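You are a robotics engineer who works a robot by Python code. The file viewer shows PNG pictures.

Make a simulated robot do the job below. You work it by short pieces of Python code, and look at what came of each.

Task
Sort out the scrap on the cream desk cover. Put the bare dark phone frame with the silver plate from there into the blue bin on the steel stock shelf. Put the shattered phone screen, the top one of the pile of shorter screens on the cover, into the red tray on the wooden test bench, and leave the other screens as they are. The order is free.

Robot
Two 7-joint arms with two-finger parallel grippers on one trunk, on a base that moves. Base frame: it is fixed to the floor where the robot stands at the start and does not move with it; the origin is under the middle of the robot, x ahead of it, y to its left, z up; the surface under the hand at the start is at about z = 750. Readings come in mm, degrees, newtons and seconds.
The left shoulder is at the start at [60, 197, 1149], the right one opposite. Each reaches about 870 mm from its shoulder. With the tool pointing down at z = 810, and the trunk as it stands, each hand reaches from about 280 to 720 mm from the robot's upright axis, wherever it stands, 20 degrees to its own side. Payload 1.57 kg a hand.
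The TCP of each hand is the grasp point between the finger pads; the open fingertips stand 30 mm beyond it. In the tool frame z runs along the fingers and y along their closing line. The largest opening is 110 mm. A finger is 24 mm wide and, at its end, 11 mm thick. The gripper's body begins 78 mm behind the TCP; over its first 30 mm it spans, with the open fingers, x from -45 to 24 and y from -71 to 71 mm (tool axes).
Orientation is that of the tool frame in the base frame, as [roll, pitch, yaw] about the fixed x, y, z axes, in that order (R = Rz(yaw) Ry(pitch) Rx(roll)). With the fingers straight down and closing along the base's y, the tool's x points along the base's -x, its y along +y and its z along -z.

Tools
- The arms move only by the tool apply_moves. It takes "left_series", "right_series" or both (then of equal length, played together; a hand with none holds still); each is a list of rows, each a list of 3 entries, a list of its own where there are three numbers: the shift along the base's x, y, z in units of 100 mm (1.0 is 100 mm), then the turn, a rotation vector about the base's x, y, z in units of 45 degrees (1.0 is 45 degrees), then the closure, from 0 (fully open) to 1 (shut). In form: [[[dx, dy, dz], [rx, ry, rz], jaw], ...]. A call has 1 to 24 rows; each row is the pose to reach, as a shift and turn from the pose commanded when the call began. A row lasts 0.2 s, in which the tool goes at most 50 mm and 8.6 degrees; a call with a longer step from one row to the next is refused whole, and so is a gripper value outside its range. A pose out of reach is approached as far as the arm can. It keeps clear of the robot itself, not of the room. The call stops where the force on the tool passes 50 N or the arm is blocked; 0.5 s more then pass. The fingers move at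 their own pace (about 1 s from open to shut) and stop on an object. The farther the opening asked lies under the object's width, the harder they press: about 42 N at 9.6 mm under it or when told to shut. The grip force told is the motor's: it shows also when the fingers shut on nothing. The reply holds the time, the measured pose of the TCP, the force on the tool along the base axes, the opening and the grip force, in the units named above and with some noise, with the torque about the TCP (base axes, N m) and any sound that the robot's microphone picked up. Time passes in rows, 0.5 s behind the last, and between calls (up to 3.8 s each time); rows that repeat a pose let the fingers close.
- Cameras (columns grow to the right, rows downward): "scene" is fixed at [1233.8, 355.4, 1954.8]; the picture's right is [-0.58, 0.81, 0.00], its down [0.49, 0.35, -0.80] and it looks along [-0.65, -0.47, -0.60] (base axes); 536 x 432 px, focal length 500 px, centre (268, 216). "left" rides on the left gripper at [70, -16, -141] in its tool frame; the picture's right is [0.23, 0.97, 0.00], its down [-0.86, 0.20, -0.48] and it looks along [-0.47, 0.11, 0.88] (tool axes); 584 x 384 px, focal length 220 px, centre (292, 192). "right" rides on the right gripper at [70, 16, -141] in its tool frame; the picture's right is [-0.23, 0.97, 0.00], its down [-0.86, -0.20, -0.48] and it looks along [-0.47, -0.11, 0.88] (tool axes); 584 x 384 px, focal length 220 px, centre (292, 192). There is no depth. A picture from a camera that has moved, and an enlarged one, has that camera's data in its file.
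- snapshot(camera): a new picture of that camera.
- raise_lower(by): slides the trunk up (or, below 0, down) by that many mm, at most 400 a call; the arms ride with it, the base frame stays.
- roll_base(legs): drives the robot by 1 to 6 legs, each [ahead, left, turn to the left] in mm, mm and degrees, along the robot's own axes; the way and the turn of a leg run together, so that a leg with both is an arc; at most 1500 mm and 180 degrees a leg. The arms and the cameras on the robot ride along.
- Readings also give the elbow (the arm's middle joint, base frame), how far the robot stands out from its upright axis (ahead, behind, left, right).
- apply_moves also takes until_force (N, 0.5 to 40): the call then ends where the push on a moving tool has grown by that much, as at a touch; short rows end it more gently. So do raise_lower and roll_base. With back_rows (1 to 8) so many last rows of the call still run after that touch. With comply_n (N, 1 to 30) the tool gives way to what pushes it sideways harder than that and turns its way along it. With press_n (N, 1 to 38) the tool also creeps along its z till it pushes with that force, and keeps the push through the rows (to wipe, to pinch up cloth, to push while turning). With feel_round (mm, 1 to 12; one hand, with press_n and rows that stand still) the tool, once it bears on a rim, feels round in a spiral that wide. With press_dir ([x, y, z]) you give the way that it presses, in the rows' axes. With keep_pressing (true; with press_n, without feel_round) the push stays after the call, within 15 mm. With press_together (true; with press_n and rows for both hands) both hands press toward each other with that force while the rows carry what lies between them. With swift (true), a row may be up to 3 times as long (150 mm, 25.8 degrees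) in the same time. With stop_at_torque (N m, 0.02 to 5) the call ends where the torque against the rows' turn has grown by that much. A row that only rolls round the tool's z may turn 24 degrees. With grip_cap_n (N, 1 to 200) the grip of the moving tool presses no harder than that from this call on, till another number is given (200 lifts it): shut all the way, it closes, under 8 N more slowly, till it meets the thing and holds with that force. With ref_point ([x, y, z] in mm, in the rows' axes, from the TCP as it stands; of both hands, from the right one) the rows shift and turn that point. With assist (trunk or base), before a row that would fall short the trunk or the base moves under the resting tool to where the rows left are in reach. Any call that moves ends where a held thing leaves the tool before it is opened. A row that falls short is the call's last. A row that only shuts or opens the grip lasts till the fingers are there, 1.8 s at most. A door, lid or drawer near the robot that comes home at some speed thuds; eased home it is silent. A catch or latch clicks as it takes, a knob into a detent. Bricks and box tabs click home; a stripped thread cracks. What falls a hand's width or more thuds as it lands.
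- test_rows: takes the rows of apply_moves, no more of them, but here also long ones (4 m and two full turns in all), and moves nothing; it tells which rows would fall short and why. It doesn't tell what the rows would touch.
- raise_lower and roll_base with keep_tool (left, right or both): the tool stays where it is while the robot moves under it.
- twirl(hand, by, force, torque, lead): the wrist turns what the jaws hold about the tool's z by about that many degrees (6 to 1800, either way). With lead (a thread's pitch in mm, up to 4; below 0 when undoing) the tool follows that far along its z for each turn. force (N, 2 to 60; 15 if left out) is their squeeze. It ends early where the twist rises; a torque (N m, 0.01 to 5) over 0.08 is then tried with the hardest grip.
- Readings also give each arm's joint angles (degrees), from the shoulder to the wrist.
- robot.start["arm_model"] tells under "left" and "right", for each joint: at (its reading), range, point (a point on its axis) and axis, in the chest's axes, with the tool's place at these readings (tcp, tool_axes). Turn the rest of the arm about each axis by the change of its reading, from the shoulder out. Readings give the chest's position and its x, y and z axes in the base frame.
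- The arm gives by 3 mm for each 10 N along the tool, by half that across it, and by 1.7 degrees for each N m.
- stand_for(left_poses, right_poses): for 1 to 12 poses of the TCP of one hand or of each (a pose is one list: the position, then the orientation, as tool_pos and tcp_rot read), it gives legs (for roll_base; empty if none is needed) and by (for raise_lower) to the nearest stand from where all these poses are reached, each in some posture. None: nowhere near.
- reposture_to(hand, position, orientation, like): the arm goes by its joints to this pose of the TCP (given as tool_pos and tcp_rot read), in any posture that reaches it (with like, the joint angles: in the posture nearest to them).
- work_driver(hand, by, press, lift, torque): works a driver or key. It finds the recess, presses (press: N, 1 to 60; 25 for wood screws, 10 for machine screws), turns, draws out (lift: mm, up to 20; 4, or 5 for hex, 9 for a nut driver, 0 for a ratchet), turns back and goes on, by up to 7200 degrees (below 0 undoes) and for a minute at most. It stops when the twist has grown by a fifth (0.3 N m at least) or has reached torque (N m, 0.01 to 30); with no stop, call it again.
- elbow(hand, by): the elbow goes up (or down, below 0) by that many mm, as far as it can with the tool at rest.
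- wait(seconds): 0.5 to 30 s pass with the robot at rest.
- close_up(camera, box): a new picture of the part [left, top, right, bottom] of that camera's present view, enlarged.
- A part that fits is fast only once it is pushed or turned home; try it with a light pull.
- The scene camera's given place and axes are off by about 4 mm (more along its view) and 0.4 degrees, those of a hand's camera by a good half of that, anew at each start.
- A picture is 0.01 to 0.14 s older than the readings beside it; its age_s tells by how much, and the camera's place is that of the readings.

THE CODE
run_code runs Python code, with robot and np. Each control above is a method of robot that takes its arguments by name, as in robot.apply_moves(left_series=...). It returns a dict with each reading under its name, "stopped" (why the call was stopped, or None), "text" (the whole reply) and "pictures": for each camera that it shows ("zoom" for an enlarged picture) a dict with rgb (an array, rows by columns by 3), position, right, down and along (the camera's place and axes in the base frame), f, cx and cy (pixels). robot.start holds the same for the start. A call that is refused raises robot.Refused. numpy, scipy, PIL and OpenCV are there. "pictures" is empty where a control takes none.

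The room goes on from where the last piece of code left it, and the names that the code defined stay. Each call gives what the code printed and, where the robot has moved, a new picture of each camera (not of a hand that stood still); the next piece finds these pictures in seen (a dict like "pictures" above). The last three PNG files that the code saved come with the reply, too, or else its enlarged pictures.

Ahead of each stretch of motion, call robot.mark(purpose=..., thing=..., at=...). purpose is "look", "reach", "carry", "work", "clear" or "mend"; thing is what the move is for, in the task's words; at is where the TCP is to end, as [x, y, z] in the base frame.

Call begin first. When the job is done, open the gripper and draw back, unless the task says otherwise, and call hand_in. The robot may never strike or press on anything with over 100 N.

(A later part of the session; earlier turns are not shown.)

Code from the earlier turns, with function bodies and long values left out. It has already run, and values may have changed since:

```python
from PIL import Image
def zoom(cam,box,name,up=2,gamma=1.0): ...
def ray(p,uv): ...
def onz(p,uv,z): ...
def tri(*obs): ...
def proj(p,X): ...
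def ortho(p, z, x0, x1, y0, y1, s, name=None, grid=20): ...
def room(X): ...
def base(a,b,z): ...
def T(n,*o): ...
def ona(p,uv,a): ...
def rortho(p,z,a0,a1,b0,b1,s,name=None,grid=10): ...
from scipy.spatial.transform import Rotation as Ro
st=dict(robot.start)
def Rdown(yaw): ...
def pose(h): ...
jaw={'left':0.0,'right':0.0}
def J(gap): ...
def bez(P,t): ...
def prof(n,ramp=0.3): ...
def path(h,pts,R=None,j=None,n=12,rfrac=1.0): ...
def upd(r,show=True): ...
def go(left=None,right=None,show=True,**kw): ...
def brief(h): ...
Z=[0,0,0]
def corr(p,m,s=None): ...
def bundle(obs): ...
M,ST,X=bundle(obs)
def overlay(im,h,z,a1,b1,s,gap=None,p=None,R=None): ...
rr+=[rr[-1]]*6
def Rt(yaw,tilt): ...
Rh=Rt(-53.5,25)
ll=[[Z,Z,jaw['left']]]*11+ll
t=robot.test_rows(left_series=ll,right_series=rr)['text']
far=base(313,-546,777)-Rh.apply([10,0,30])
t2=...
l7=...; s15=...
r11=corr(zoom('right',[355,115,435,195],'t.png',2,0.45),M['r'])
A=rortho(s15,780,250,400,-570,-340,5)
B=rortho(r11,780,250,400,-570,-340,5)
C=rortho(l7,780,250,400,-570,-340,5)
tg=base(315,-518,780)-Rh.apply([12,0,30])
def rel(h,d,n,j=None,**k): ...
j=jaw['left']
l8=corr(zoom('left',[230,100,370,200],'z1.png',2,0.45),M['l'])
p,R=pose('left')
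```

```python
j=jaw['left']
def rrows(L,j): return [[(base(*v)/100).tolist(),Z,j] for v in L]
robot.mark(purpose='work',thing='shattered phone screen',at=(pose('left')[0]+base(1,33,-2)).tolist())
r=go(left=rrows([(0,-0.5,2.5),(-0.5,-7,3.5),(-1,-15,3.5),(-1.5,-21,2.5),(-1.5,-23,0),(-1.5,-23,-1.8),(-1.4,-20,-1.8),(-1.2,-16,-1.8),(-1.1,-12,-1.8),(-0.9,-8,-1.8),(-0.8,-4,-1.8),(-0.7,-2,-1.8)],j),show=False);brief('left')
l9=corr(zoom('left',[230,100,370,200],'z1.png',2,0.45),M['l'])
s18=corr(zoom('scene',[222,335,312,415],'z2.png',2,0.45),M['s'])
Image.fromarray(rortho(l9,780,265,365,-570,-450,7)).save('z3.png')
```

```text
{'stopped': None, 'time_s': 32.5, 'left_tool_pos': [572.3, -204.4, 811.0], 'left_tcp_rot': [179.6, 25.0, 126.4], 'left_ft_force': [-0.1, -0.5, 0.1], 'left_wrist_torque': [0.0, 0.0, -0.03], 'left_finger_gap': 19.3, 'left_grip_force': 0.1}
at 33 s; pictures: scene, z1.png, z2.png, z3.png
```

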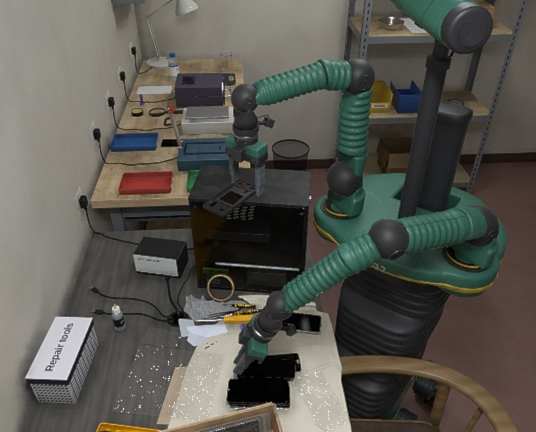

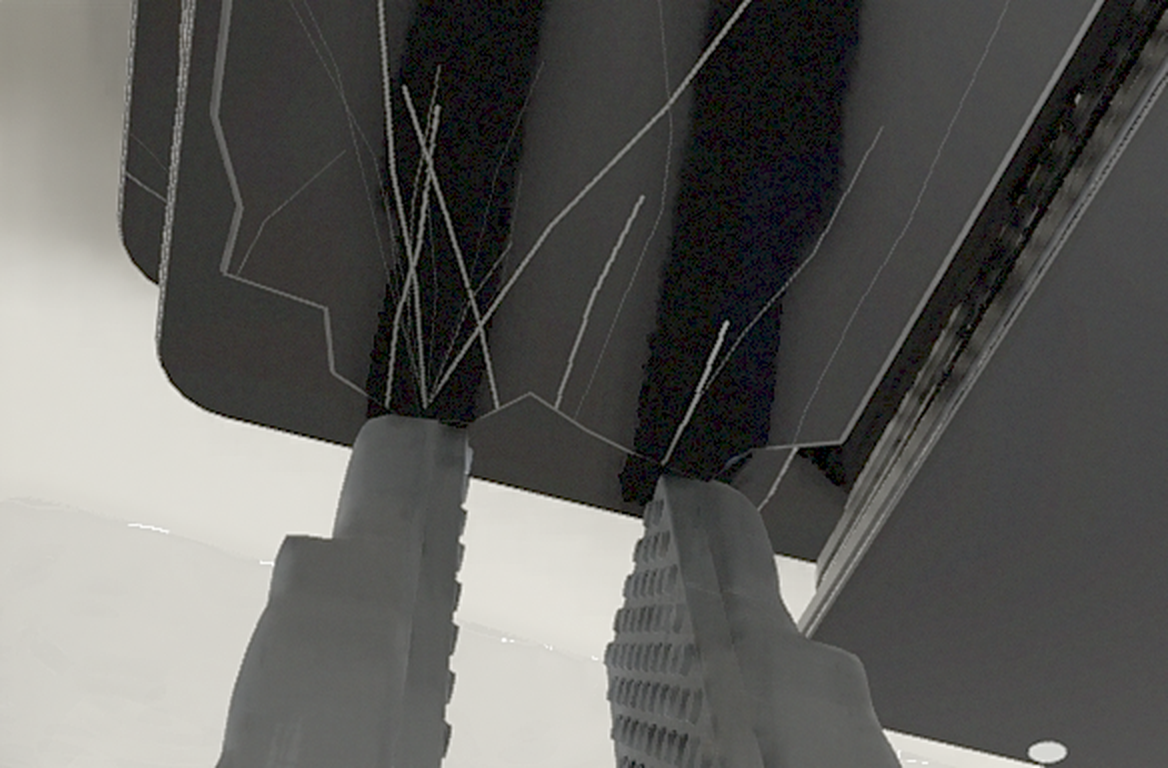

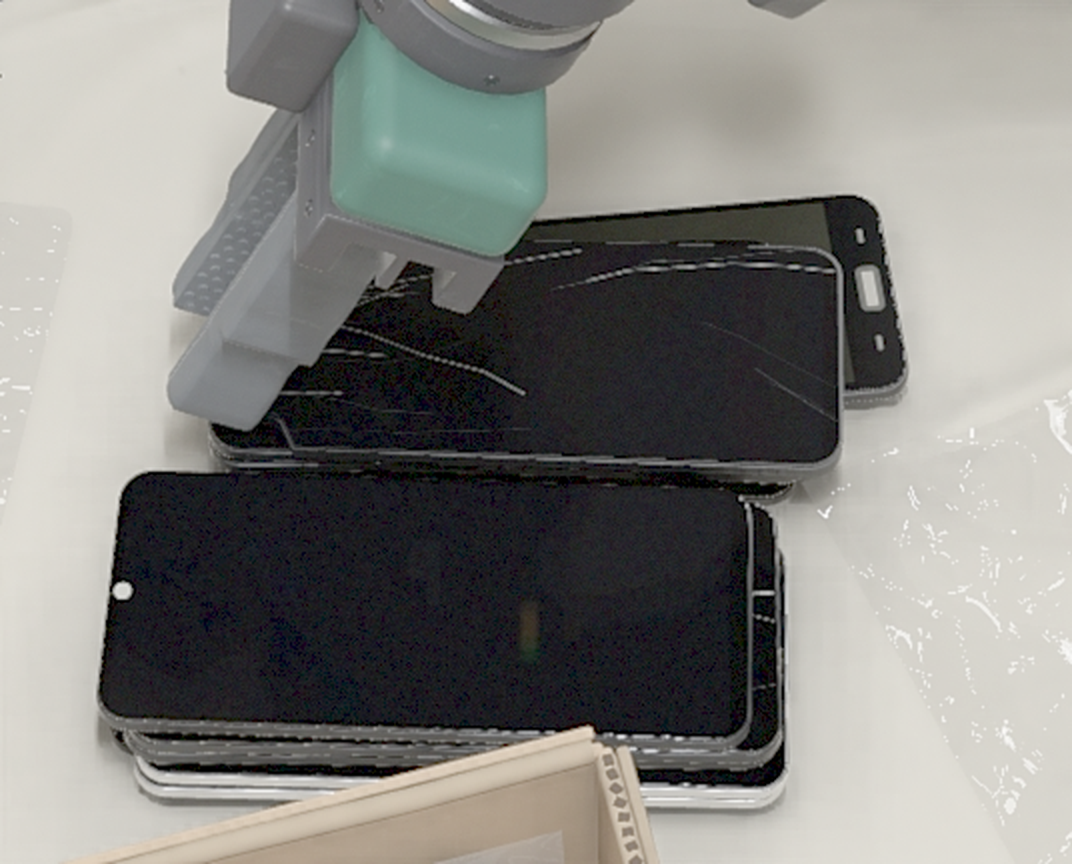

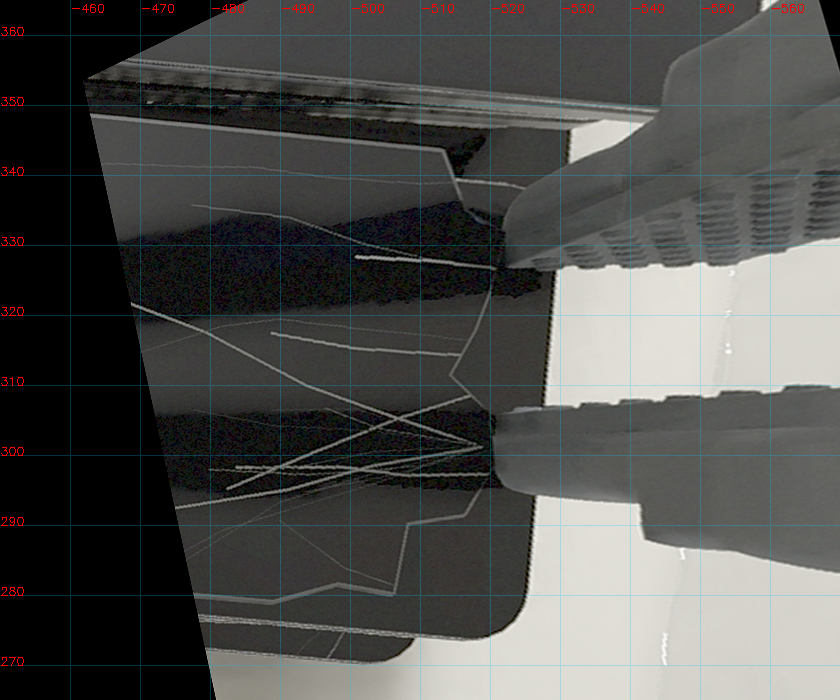

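```python
j=jaw['left']
r=go(left=rrows([(0.06*b,b,0) for b in (3,8,14,20,26,31,34)],j),show=False);brief('left')
s19=corr(zoom('scene',[232,335,322,415],'z1.png',2,0.45),M['s'])
tg=base(322,-358,828)
robot.mark(purpose='reach',thing='shattered phone screen',at=[float(tg[0]),float(tg[1]),797])
p=pose('left')[0]
ll=path('left',[p+base(0,-4,40),tg+base(0,-30,25),tg],Rdown(-55.6),J(80),9)
r=go(left=ll)
l10=corr(zoom('left',[190,90,410,235],'z2.png',2,0.45),M['l'])
s20=corr(zoom('scene',[232,335,322,415],'t.png',2,0.45),M['s'])
A=overlay(rortho(l10,780,260,390,-430,-320,6),'left',0,390,-320,6)
B=overlay(rortho(s20,780,260,390,-430,-320,6),'left',0,390,-320,6)
Image.fromarray(np.hstack([A,B])).save('z3.png')
```

```text
{'stopped': None, 'time_s': 34.2, 'left_tool_pos': [549.9, -176.2, 810.7], 'left_tcp_rot': [179.6, 25.1, 126.2], 'left_ft_force': [0.1, -0.2, 0.9], 'left_wrist_torque': [-0.01, -0.02, 0.03], 'left_finger_gap': 19.3, 'left_grip_force': 0.1}
time_s: 36.4
left_tool_pos: [476.1, -76.6, 827.4]
left_tcp_rot: [-179.8, 0.0, 124.6]
left_ft_force: [-0.6, 0.2, 1.1]
left_wrist_torque: [0.0, 0.01, 0.0]
left_finger_gap: 78.3
left_grip_force: 0.0
left_joint angles: [-21.8, 57.4, 16.7, 85.8, -22.0, 40.0, -7.2]
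left_elbow: [318.0, 82.0, 1288.8]
right_tool_pos: [309.7, -376.2, 1200.9]
right_tcp_rot: [-180.0, -0.1, 179.9]
right_ft_force: [0.4, -0.8, -0.8]
right_wrist_torque: [-0.03, 0.01, -0.01]
right_finger_gap: 74.0
right_grip_force: 23.5
right_joint angles: [27.5, -7.7, -7.2, 107.2, -1.0, 80.5, -34.4]
right_elbow: [52.6, -198.1, 1463.1]
left joints allow a turn about the tool's z of: [190.0, -40.0]
trunk travel left (down, up): [-645.0, 345.0]
robot x, y, heading: [1.9, 2.1, 0.0]
stands out: [537.0, 324.0, 300.0, 433.0]
chest position: [2.1, -1.1, 1148.5]
chest axes: [[1.0, 0.0, -0.0019], [0.0, 1.0, 0.0014], [0.0019, -0.0014, 1.0]]
at 36 s; pictures: scene, left, z2.png, t.png, z3.png
```

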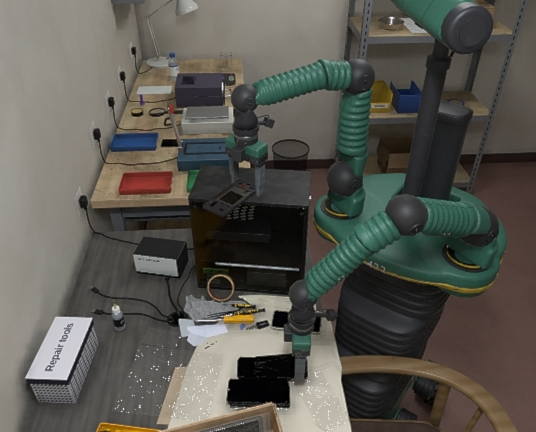

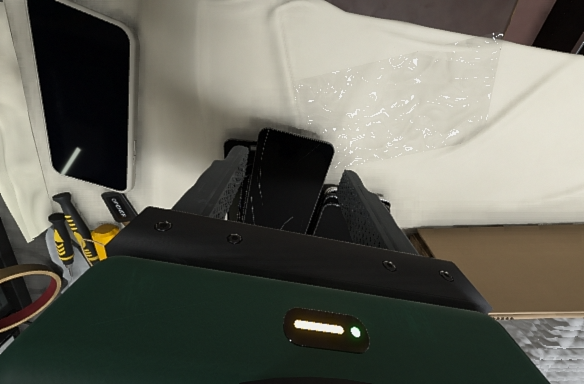

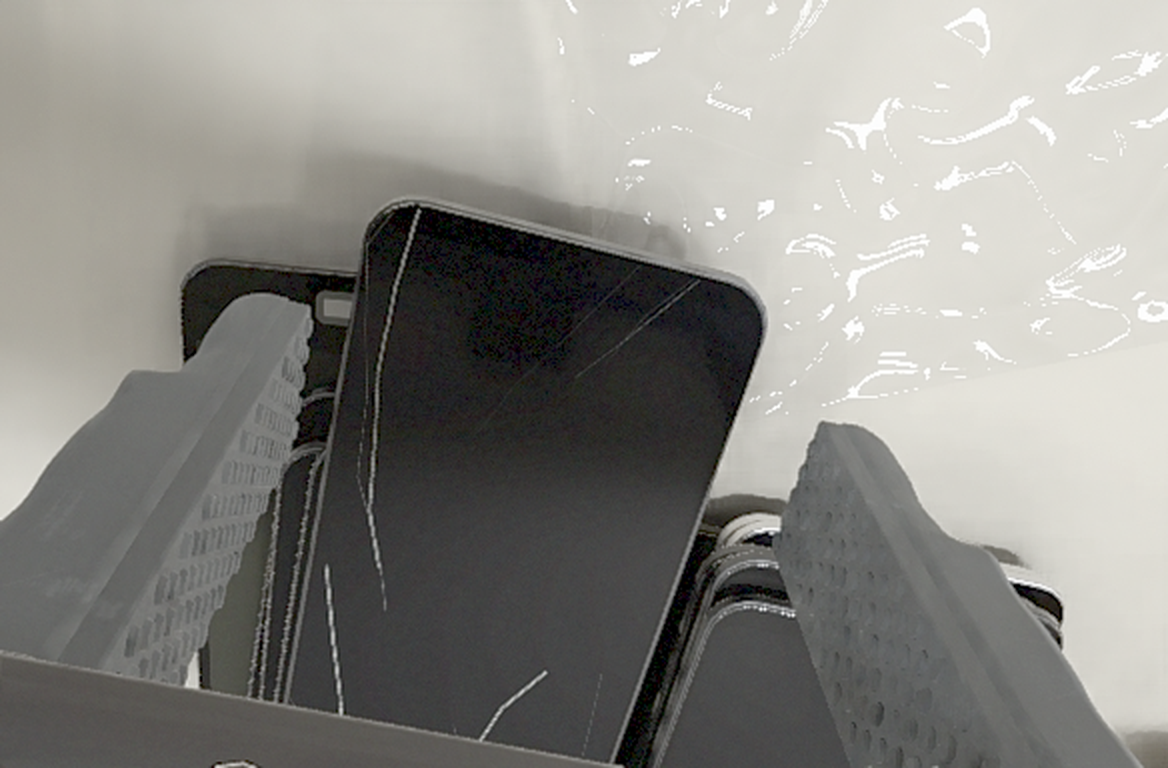

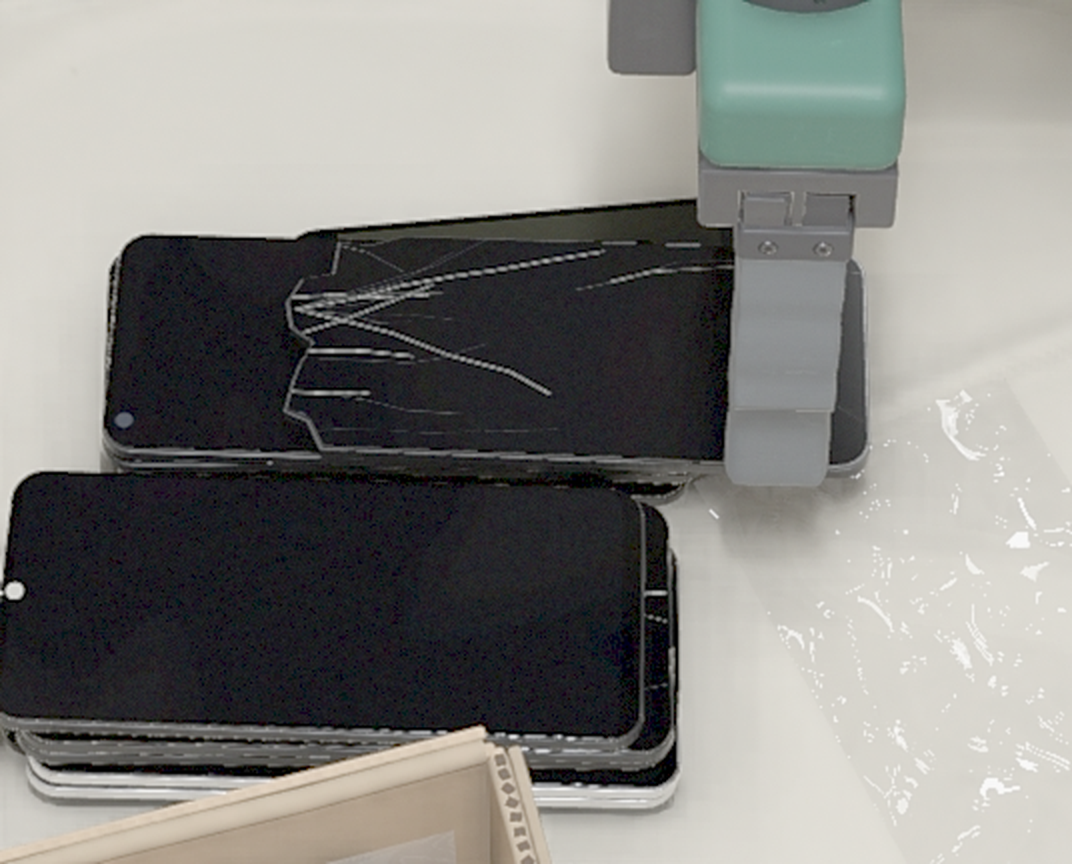

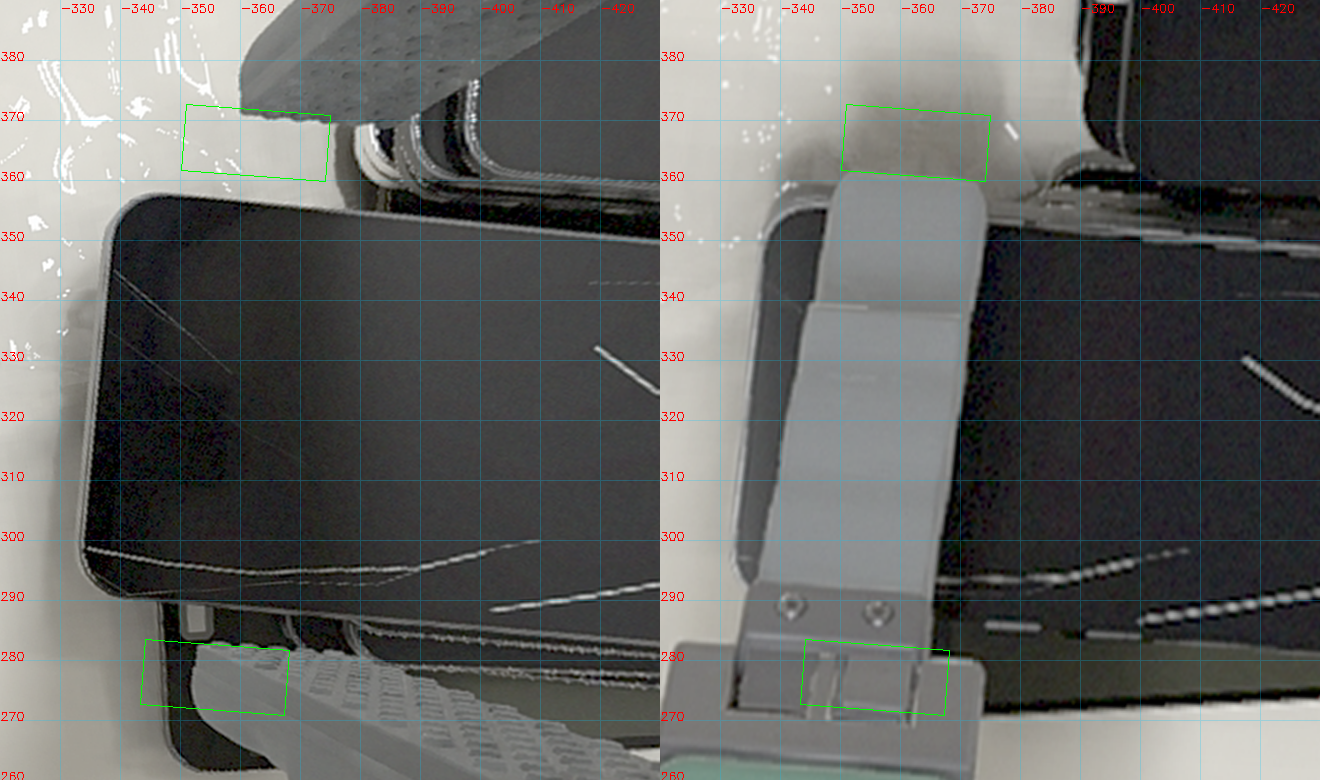

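```python
p,R=pose('left')
def intool(pic,uv,z,h='left'):
    p,R=pose(h);o,d=ray(pic,uv);ol=R.inv().apply(o-p);dl=R.inv().apply(d)
    return ol+dl*(z-ol[2])/dl[2]
print(R.inv().apply(l10['position']-p))
print([intool(l10,uv,30) for uv in [(310,304),(821,423)]])
print([intool(l10,uv,47.6) for uv in [(360,262),(286,700),(762,345),(614,760),(560,238)]])
print('lower ends',intool(l10,(315,392),55),intool(l10,(310,445),51.4),intool(l10,(750,515),66))
```

```text
[  68.05  -16.08 -140.1 ]
[array([  9.5 , -37.43,  30.  ]), array([ 8.55, 43.49, 30.  ])]
[array([ 12.22, -32.69,  47.6 ]), array([-77.49, -33.45,  47.6 ]), array([13.55, 35.21, 47.6 ]), array([-77.48,  33.58,  47.6 ]), array([23.32, -2.03, 47.6 ])]
lower ends [-14.88 -37.54  55.  ] [-23.58 -36.64  51.4 ] [-25.95  49.01  66.  ]
at 36 s; pictures: none, as the robot has not moved
```

```python
d=R.apply([0.5,-1.9,0])/100;j=jaw['left']
rows=[[[d[0]*min(1,(i+1)/2),d[1]*min(1,(i+1)/2),-z/100],Z,j] for i,z in enumerate((4,9,14,19,23,26.5,29,30.5))]
r=go(left=rows,until_force=2.5,show=False);brief('left')
if not r['stopped']:
    r=go(left=[[Z,Z,1.0]],grip_cap_n=18,show=False);brief('left')
    h1=corr(zoom('left',[190,90,410,235],'z1.png',2,0.45),M['l'])
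    if 63<st['left_finger_gap']<70:
        robot.mark(purpose='carry',thing='shattered phone screen',at=[475,-78,815])
        r=go(left=[[[0,0,z/100],Z,1.0] for z in (2,7,14,18)],show=False);brief('left');brief('right')
        h2=corr(zoom('left',[190,90,410,235],'z2.png',2,0.45),M['l'])
s21=corr(zoom('scene',[232,335,322,415],'z3.png',2,0.45),M['s'])
```

```text
{'stopped': None, 'time_s': 38.3, 'left_tool_pos': [476.8, -76.8, 796.8], 'left_tcp_rot': [-179.9, -0.1, 124.6], 'left_ft_force': [0.0, 0.6, 0.3], 'left_wrist_torque': [0.05, -0.01, 0.0], 'left_finger_gap': 78.3, 'left_grip_force': 0.2}
{'stopped': None, 'time_s': 39.5, 'left_tool_pos': [476.4, -77.3, 797.1], 'left_tcp_rot': [-180.0, -0.5, 124.8], 'left_ft_force': [-0.1, -0.2, 0.0], 'left_wrist_torque': [0.04, 0.03, 0.01], 'left_finger_gap': 67.1, 'left_grip_force': 16.2}
{'stopped': None, 'time_s': 40.6, 'left_tool_pos': [474.2, -77.3, 813.5], 'left_tcp_rot': [-180.0, -0.5, 124.8], 'left_ft_force': [-0.7, -0.7, -0.7], 'left_wrist_torque': [0.03, 0.0, 0.01], 'left_finger_gap': 67.1, 'left_grip_force': 15.6}
{'stopped': None, 'time_s': 40.6, 'right_tool_pos': [309.7, -376.3, 1200.9], 'right_tcp_rot': [179.9, -0.1, 179.9], 'right_ft_force': [-0.4, -0.1, -1.2], 'right_wrist_torque': [0.0, 0.04, -0.04], 'right_finger_gap': 74.0, 'right_grip_force': 23.5}
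at 41 s; pictures: scene, left, z1.png, z2.png, z3.png
```

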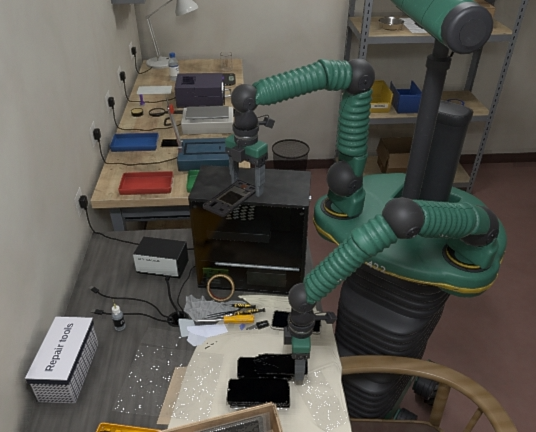

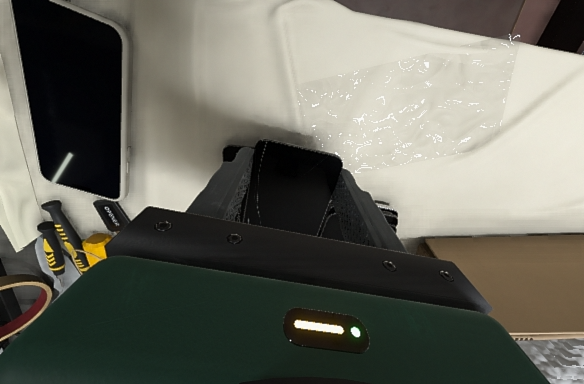

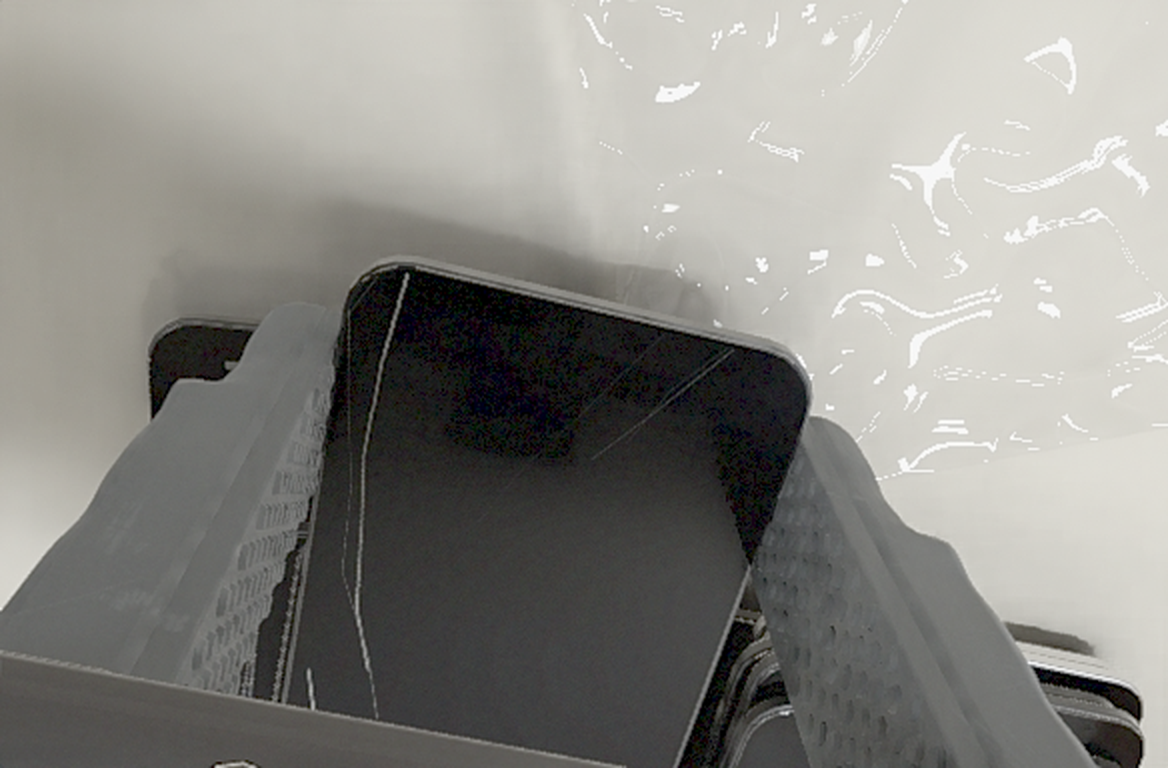

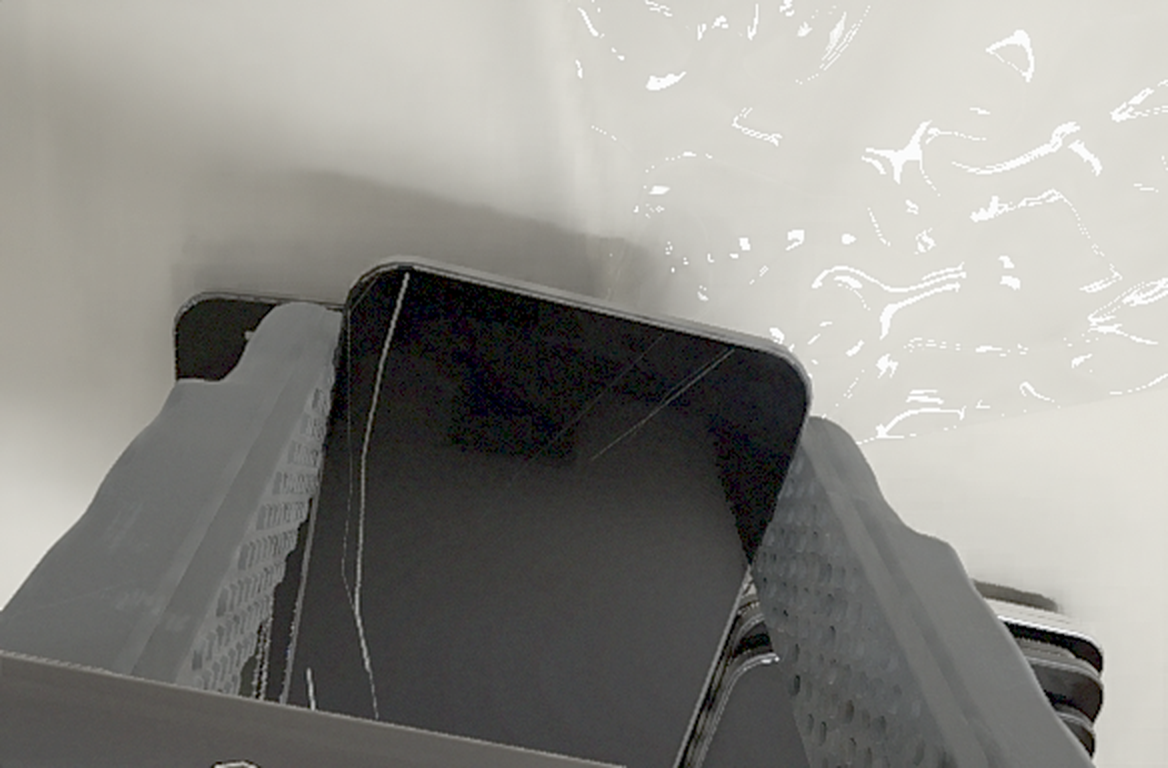

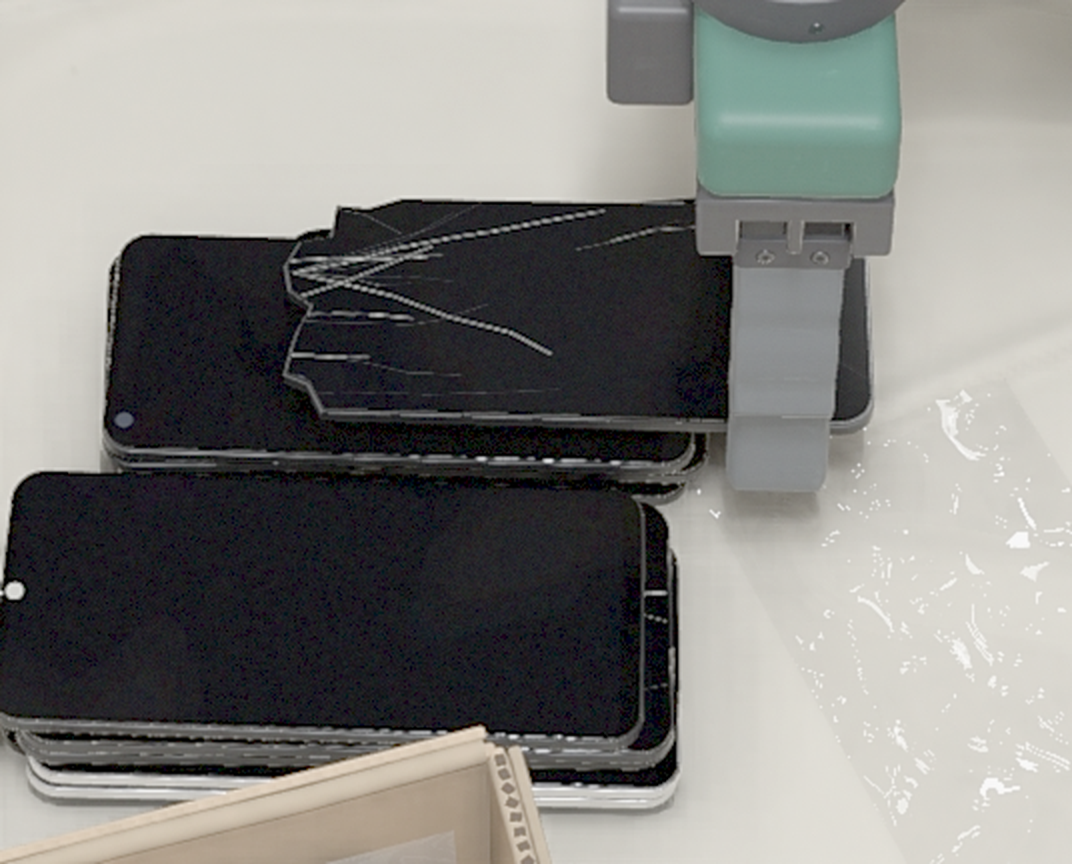

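```python
ll=path('left',[(470,-60,1020),(430,190,1200)],Rdown(0),1.0,16)
t=robot.test_rows(left_series=ll)['text'];print(t)
assert 'every row' in t
robot.mark(purpose='carry',thing='shattered phone screen',at=base(-505,-825,895).tolist())
r=go(left=ll,show=False);brief('left')
assert not r['stopped'] and st['left_finger_gap']>63
r=upd(robot.roll_base(legs=[[-300,-30,-18]]))
x,y,hd=st['robot x, y, heading'];print(room(np.array([x,y,0])),hd)
s22=corr(zoom('scene',[200,60,536,400],'z1.png',2,0.55),M['s'])
```

```text
every row is in reach
{'stopped': None, 'time_s': 44.5, 'left_tool_pos': [433.3, 190.6, 1201.6], 'left_tcp_rot': [-179.8, 0.3, -180.0], 'left_ft_force': [-0.3, -0.5, -1.2], 'left_wrist_torque': [-0.02, 0.03, -0.01], 'left_finger_gap': 67.1, 'left_grip_force': 15.7}
time_s: 46.7
left_tool_pos: [174.0, 66.4, 1201.1]
left_tcp_rot: [-179.9, 0.1, 162.2]
left_ft_force: [0.1, 0.2, -0.3]
left_wrist_torque: [0.06, 0.06, -0.01]
left_finger_gap: 67.1
left_grip_force: 15.7
left_joint angles: [4.2, 4.4, 5.2, 94.1, -0.2, 81.3, 1.0]
left_elbow: [-124.3, 165.6, 1454.8]
right_tool_pos: [-116.0, -436.8, 1201.7]
right_tcp_rot: [-180.0, -0.3, 162.2]
right_ft_force: [0.9, 0.1, 0.1]
right_wrist_torque: [0.0, 0.04, -0.03]
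right_finger_gap: 74.0
right_grip_force: 23.8
right_joint angles: [27.4, -7.4, -7.2, 107.0, -1.0, 80.5, -34.3]
right_elbow: [-308.6, -189.1, 1464.4]
trunk travel left (down, up): [-644.0, 346.0]
robot x, y, heading: [-295.4, 17.6, -17.6]
stands out: [480.0, 300.0, 300.0, 432.0]
chest position: [-295.9, 14.9, 1147.7]
chest axes: [[0.9524, -0.3048, -0.0032], [0.3048, 0.9524, 0.0002], [0.003, -0.0012, 1.0]]
[-218.49  199.58    0.  ] -17.6
at 47 s; pictures: scene, right, left, z1.png
```

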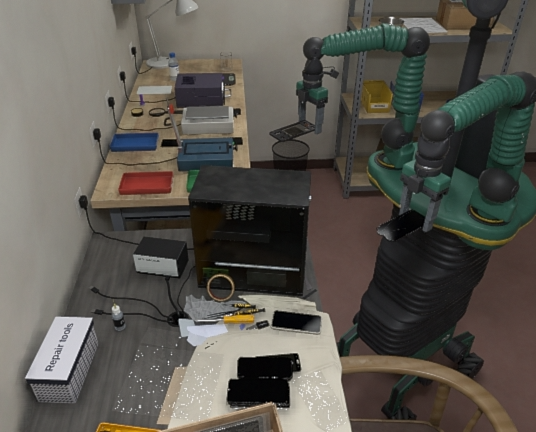

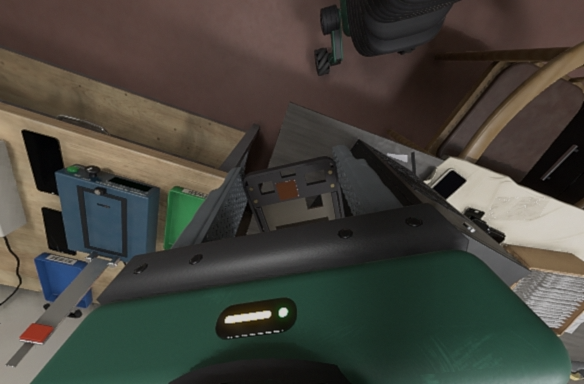

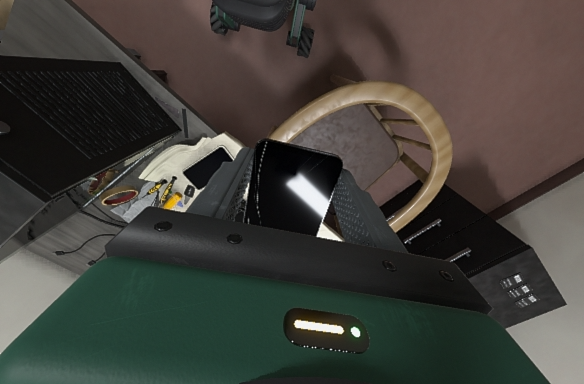

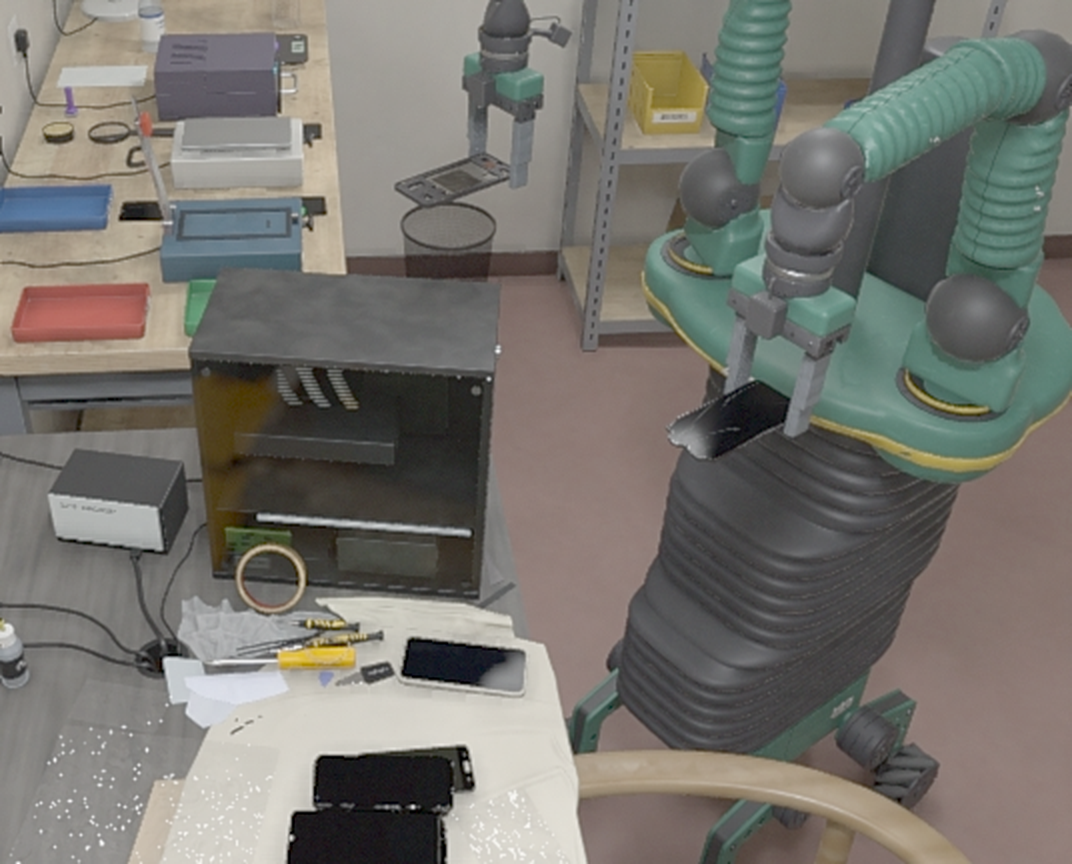

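```python
np.set_printoptions(precision=1)
def rob(X):
    x,y,hd=st['robot x, y, heading'];return Ro.from_euler('z',-hd,degrees=True).apply(X-np.array([x,y,0]))
Lc=corr(seen['left'],M['l']);Rc=corr(seen['right'],M['r'])
print('wheels',[rob(onz(Lc,uv,60)) for uv in [(299,55),(310,55),(314,32),(212,28),(224,35)]],[rob(onz(Rc,uv,60)) for uv in [(316,73),(329,74),(315,50)]])
print('desk corner',room(onz(Rc,(291,101),752)),'bench edge',[room(onz(Rc,uv,858)) for uv in [(0,109),(200,172)]])
print('low shelf',[[room(onz(Rc,uv,z)) for uv in [(0,49),(247,128),(258,125)]] for z in (0,200)])
print('shelf leg',room(onz(s22,(589,351),0)),room(onz(s22,(562,277),0)))
r12=corr(zoom('right',[0,30,360,384],'z1.png',2,0.6),M['r'])
s23=corr(zoom('scene',[100,100,250,220],'z2.png',2,0.7),M['s'])
s24=corr(zoom('scene',[320,10,480,210],'z3.png',2,0.7),M['s'])
```

```text
wheels [array([283.1, 184.5,  60. ]), array([271.1, 237.4,  60. ]), array([177.3, 231.8,  60. ]), array([ 269. , -240.6,   60. ]), array([ 283.7, -183.3,   60. ])] [array([ 264.6, -242.4,   60. ]), array([ 284.5, -178.4,   60. ]), array([ 165.7, -229.3,   60. ])]
desk corner [-370.4 -255.9  752. ] bench edge [array([-937.2, -467.9,  858. ]), array([-523.6, -467.7,  858. ])]
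low shelf [[array([-1837.5,  -609.9,     0. ]), array([-544.5, -561.6,    0. ]), array([-487.4, -522. ,    0. ])], [array([-1621.6,  -548.5,   200. ]), array([-521.1, -507.4,  200. ]), array([-472.6, -473.7,  200. ])]]
shelf leg [-1620.9   205.7     0. ] [-2007.    195.6     0. ]
at 47 s; pictures: z1.png, z2.png, z3.png
```

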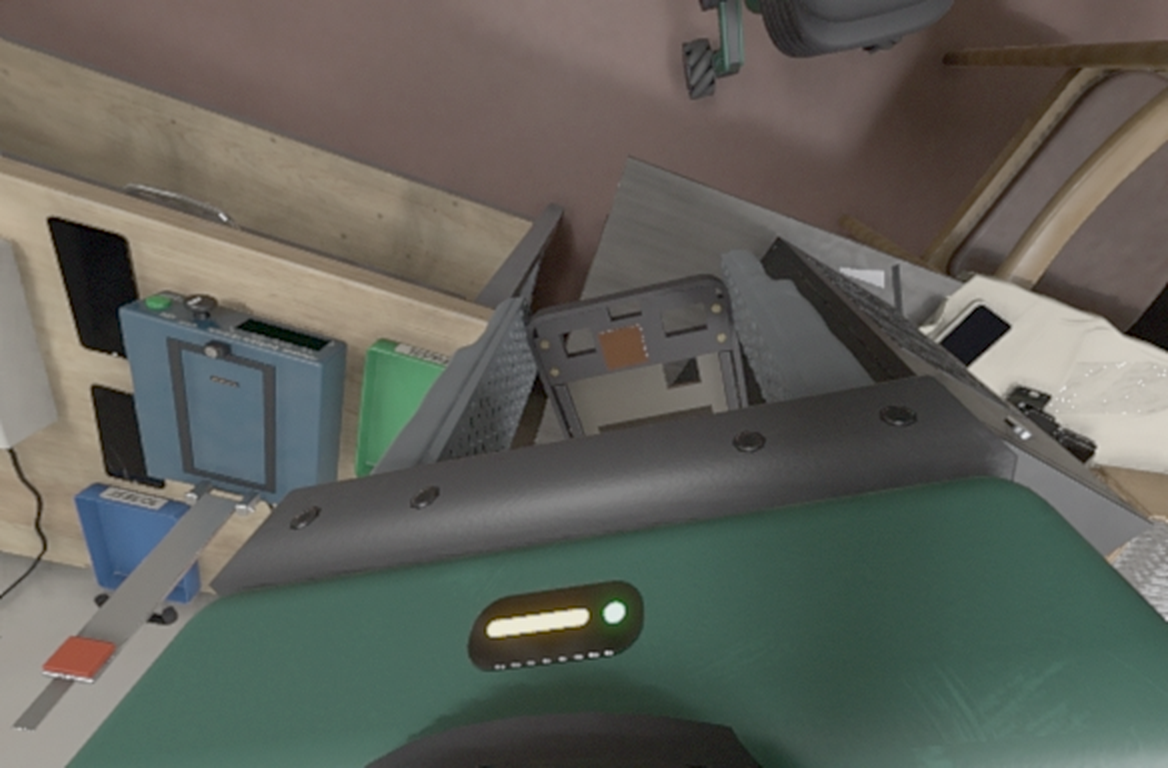

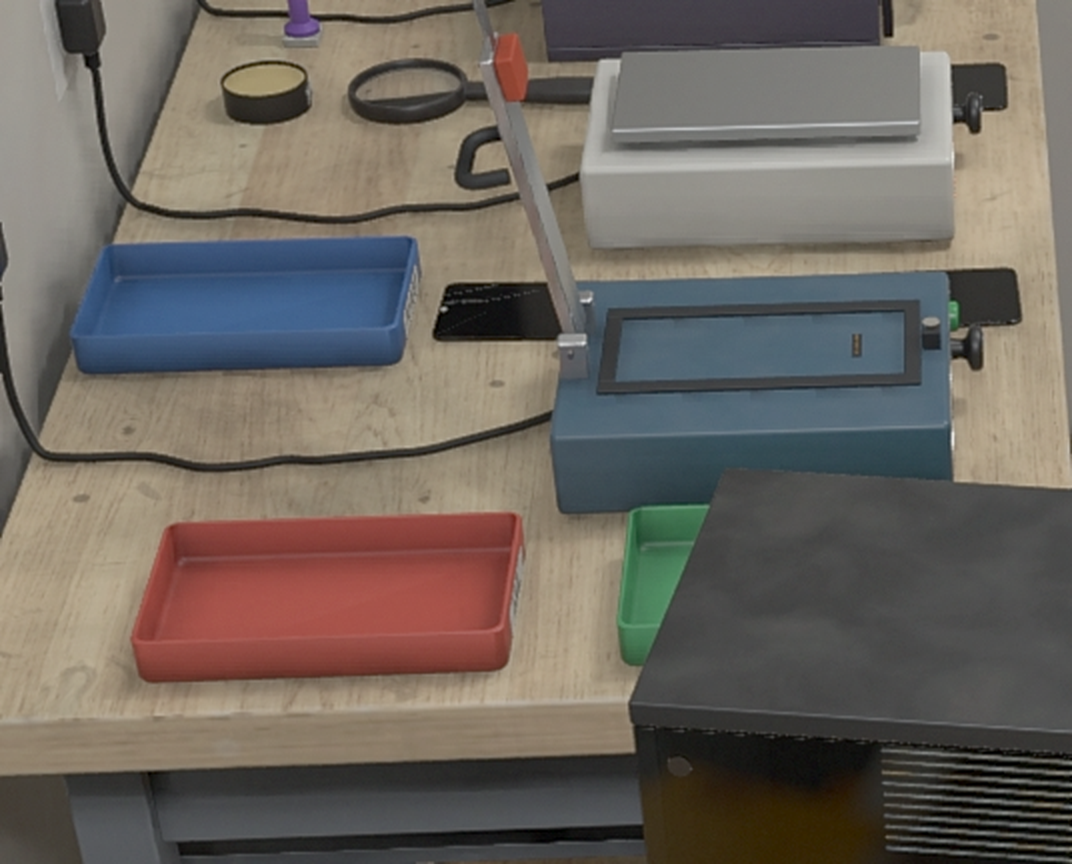

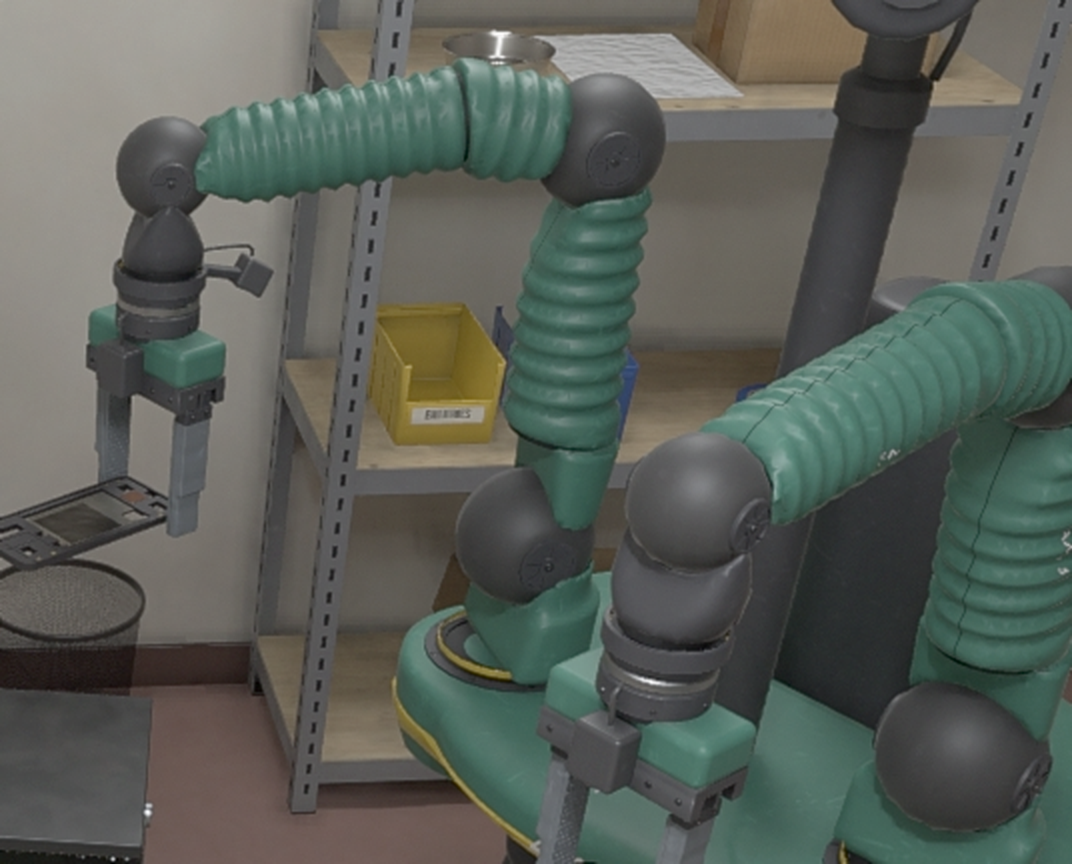

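```python
def leg(cur,a,b,hd):
    x,y,h0=cur;D=base(a,b,0)[:2]-[x,y];t=np.radians(hd-h0)
    k=1 if abs(t)<1e-6 else (t/2)/np.sin(t/2)
    an=-np.radians(h0)-t/2
    v=k*np.array([[np.cos(an),-np.sin(an)],[np.sin(an),np.cos(an)]])@D
    return [float(v[0]),float(v[1]),float(hd-h0)],[*base(a,b,0)[:2],hd]
boxes=dict(desk=(-372,1500,-1100,-255),benchlegs=(-2000,-480,-1100,-520),shelf=(-2020,-1615,190,1090),waste=(-1920,-1620,-320,-20),chair=(235,800,-250,230))
def sweep(cur,legs):
    x,y,h=cur;best={k:1e9 for k in boxes}
    per=[(u,v) for u in np.linspace(-324,288,14) for v in (-245,245)]+[(u,v) for u in (-324,288) for v in np.linspace(-245,245,10)]
    for L_ in legs:
        for i in range(60):
            Rz=Ro.from_euler('z',h+L_[2]/120,degrees=True);d=Rz.apply([L_[0]/60,L_[1]/60,0]);x+=d[0];y+=d[1];h+=L_[2]/60
            for u,v in per:
                q=room(np.array([x,y,0])+Rz.apply([u,v,0]))
                for k,(a0,a1,b0,b1) in boxes.items():
                    best[k]=min(best[k],round(np.hypot(max(a0-q[0],0,q[0]-a1),max(b0-q[1],0,q[1]-b1))))
    return best
cur=st['robot x, y, heading']
g1_,c1=leg(cur,-700,85,-51);g2_,c2=leg(c1,-715,-190,-51)
cl=sweep(cur,[g1_,g2_]);print(g1_,g2_,cl)
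assert min(cl.values())>35
r=upd(robot.roll_base(legs=[g1_,g2_]))
x,y,hd=st['robot x, y, heading'];print(room(np.array([x,y,0])),hd)
l11=corr(zoom('left',[100,0,484,260],'z1.png',2,0.6),M['l'])
```

```text
[-29.029065068969587, -501.1901689609448, -33.4] [275.00000000000006, -15.000000000000112, 0.0] {'desk': 46, 'benchlegs': 42, 'shelf': 657, 'waste': 660, 'chair': 98}
time_s: 51.6
left_tool_pos: [-26.3, -829.1, 1201.2]
left_tcp_rot: [-179.8, 0.2, 128.1]
left_ft_force: [0.2, -0.2, -0.7]
left_wrist_torque: [0.02, 0.01, -0.01]
left_finger_gap: 67.1
left_grip_force: 16.0
left_joint angles: [4.2, 4.3, 5.2, 94.1, -0.2, 81.2, 1.0]
left_elbow: [-215.0, -578.6, 1457.0]
right_tool_pos: [-547.3, -1083.9, 1200.0]
right_tcp_rot: [180.0, -0.2, 128.1]
right_ft_force: [1.1, 0.1, -0.9]
right_wrist_torque: [0.01, 0.06, 0.02]
right_finger_gap: 74.0
right_grip_force: 23.1
right_joint angles: [27.5, -7.5, -7.3, 107.1, -1.0, 80.4, -34.4]
right_elbow: [-568.7, -770.8, 1462.5]
trunk travel left (down, up): [-644.0, 346.0]
robot x, y, heading: [-446.4, -607.4, -51.9]
stands out: [479.0, 314.0, 296.0, 432.0]
chest position: [-444.2, -608.0, 1149.2]
chest axes: [[0.6182, -0.786, -0.0023], [0.786, 0.6182, 0.0005], [0.001, -0.0021, 1.0]]
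[-729.2 -191.1    0. ] -51.9
at 52 s; pictures: scene, right, left, z1.png
```

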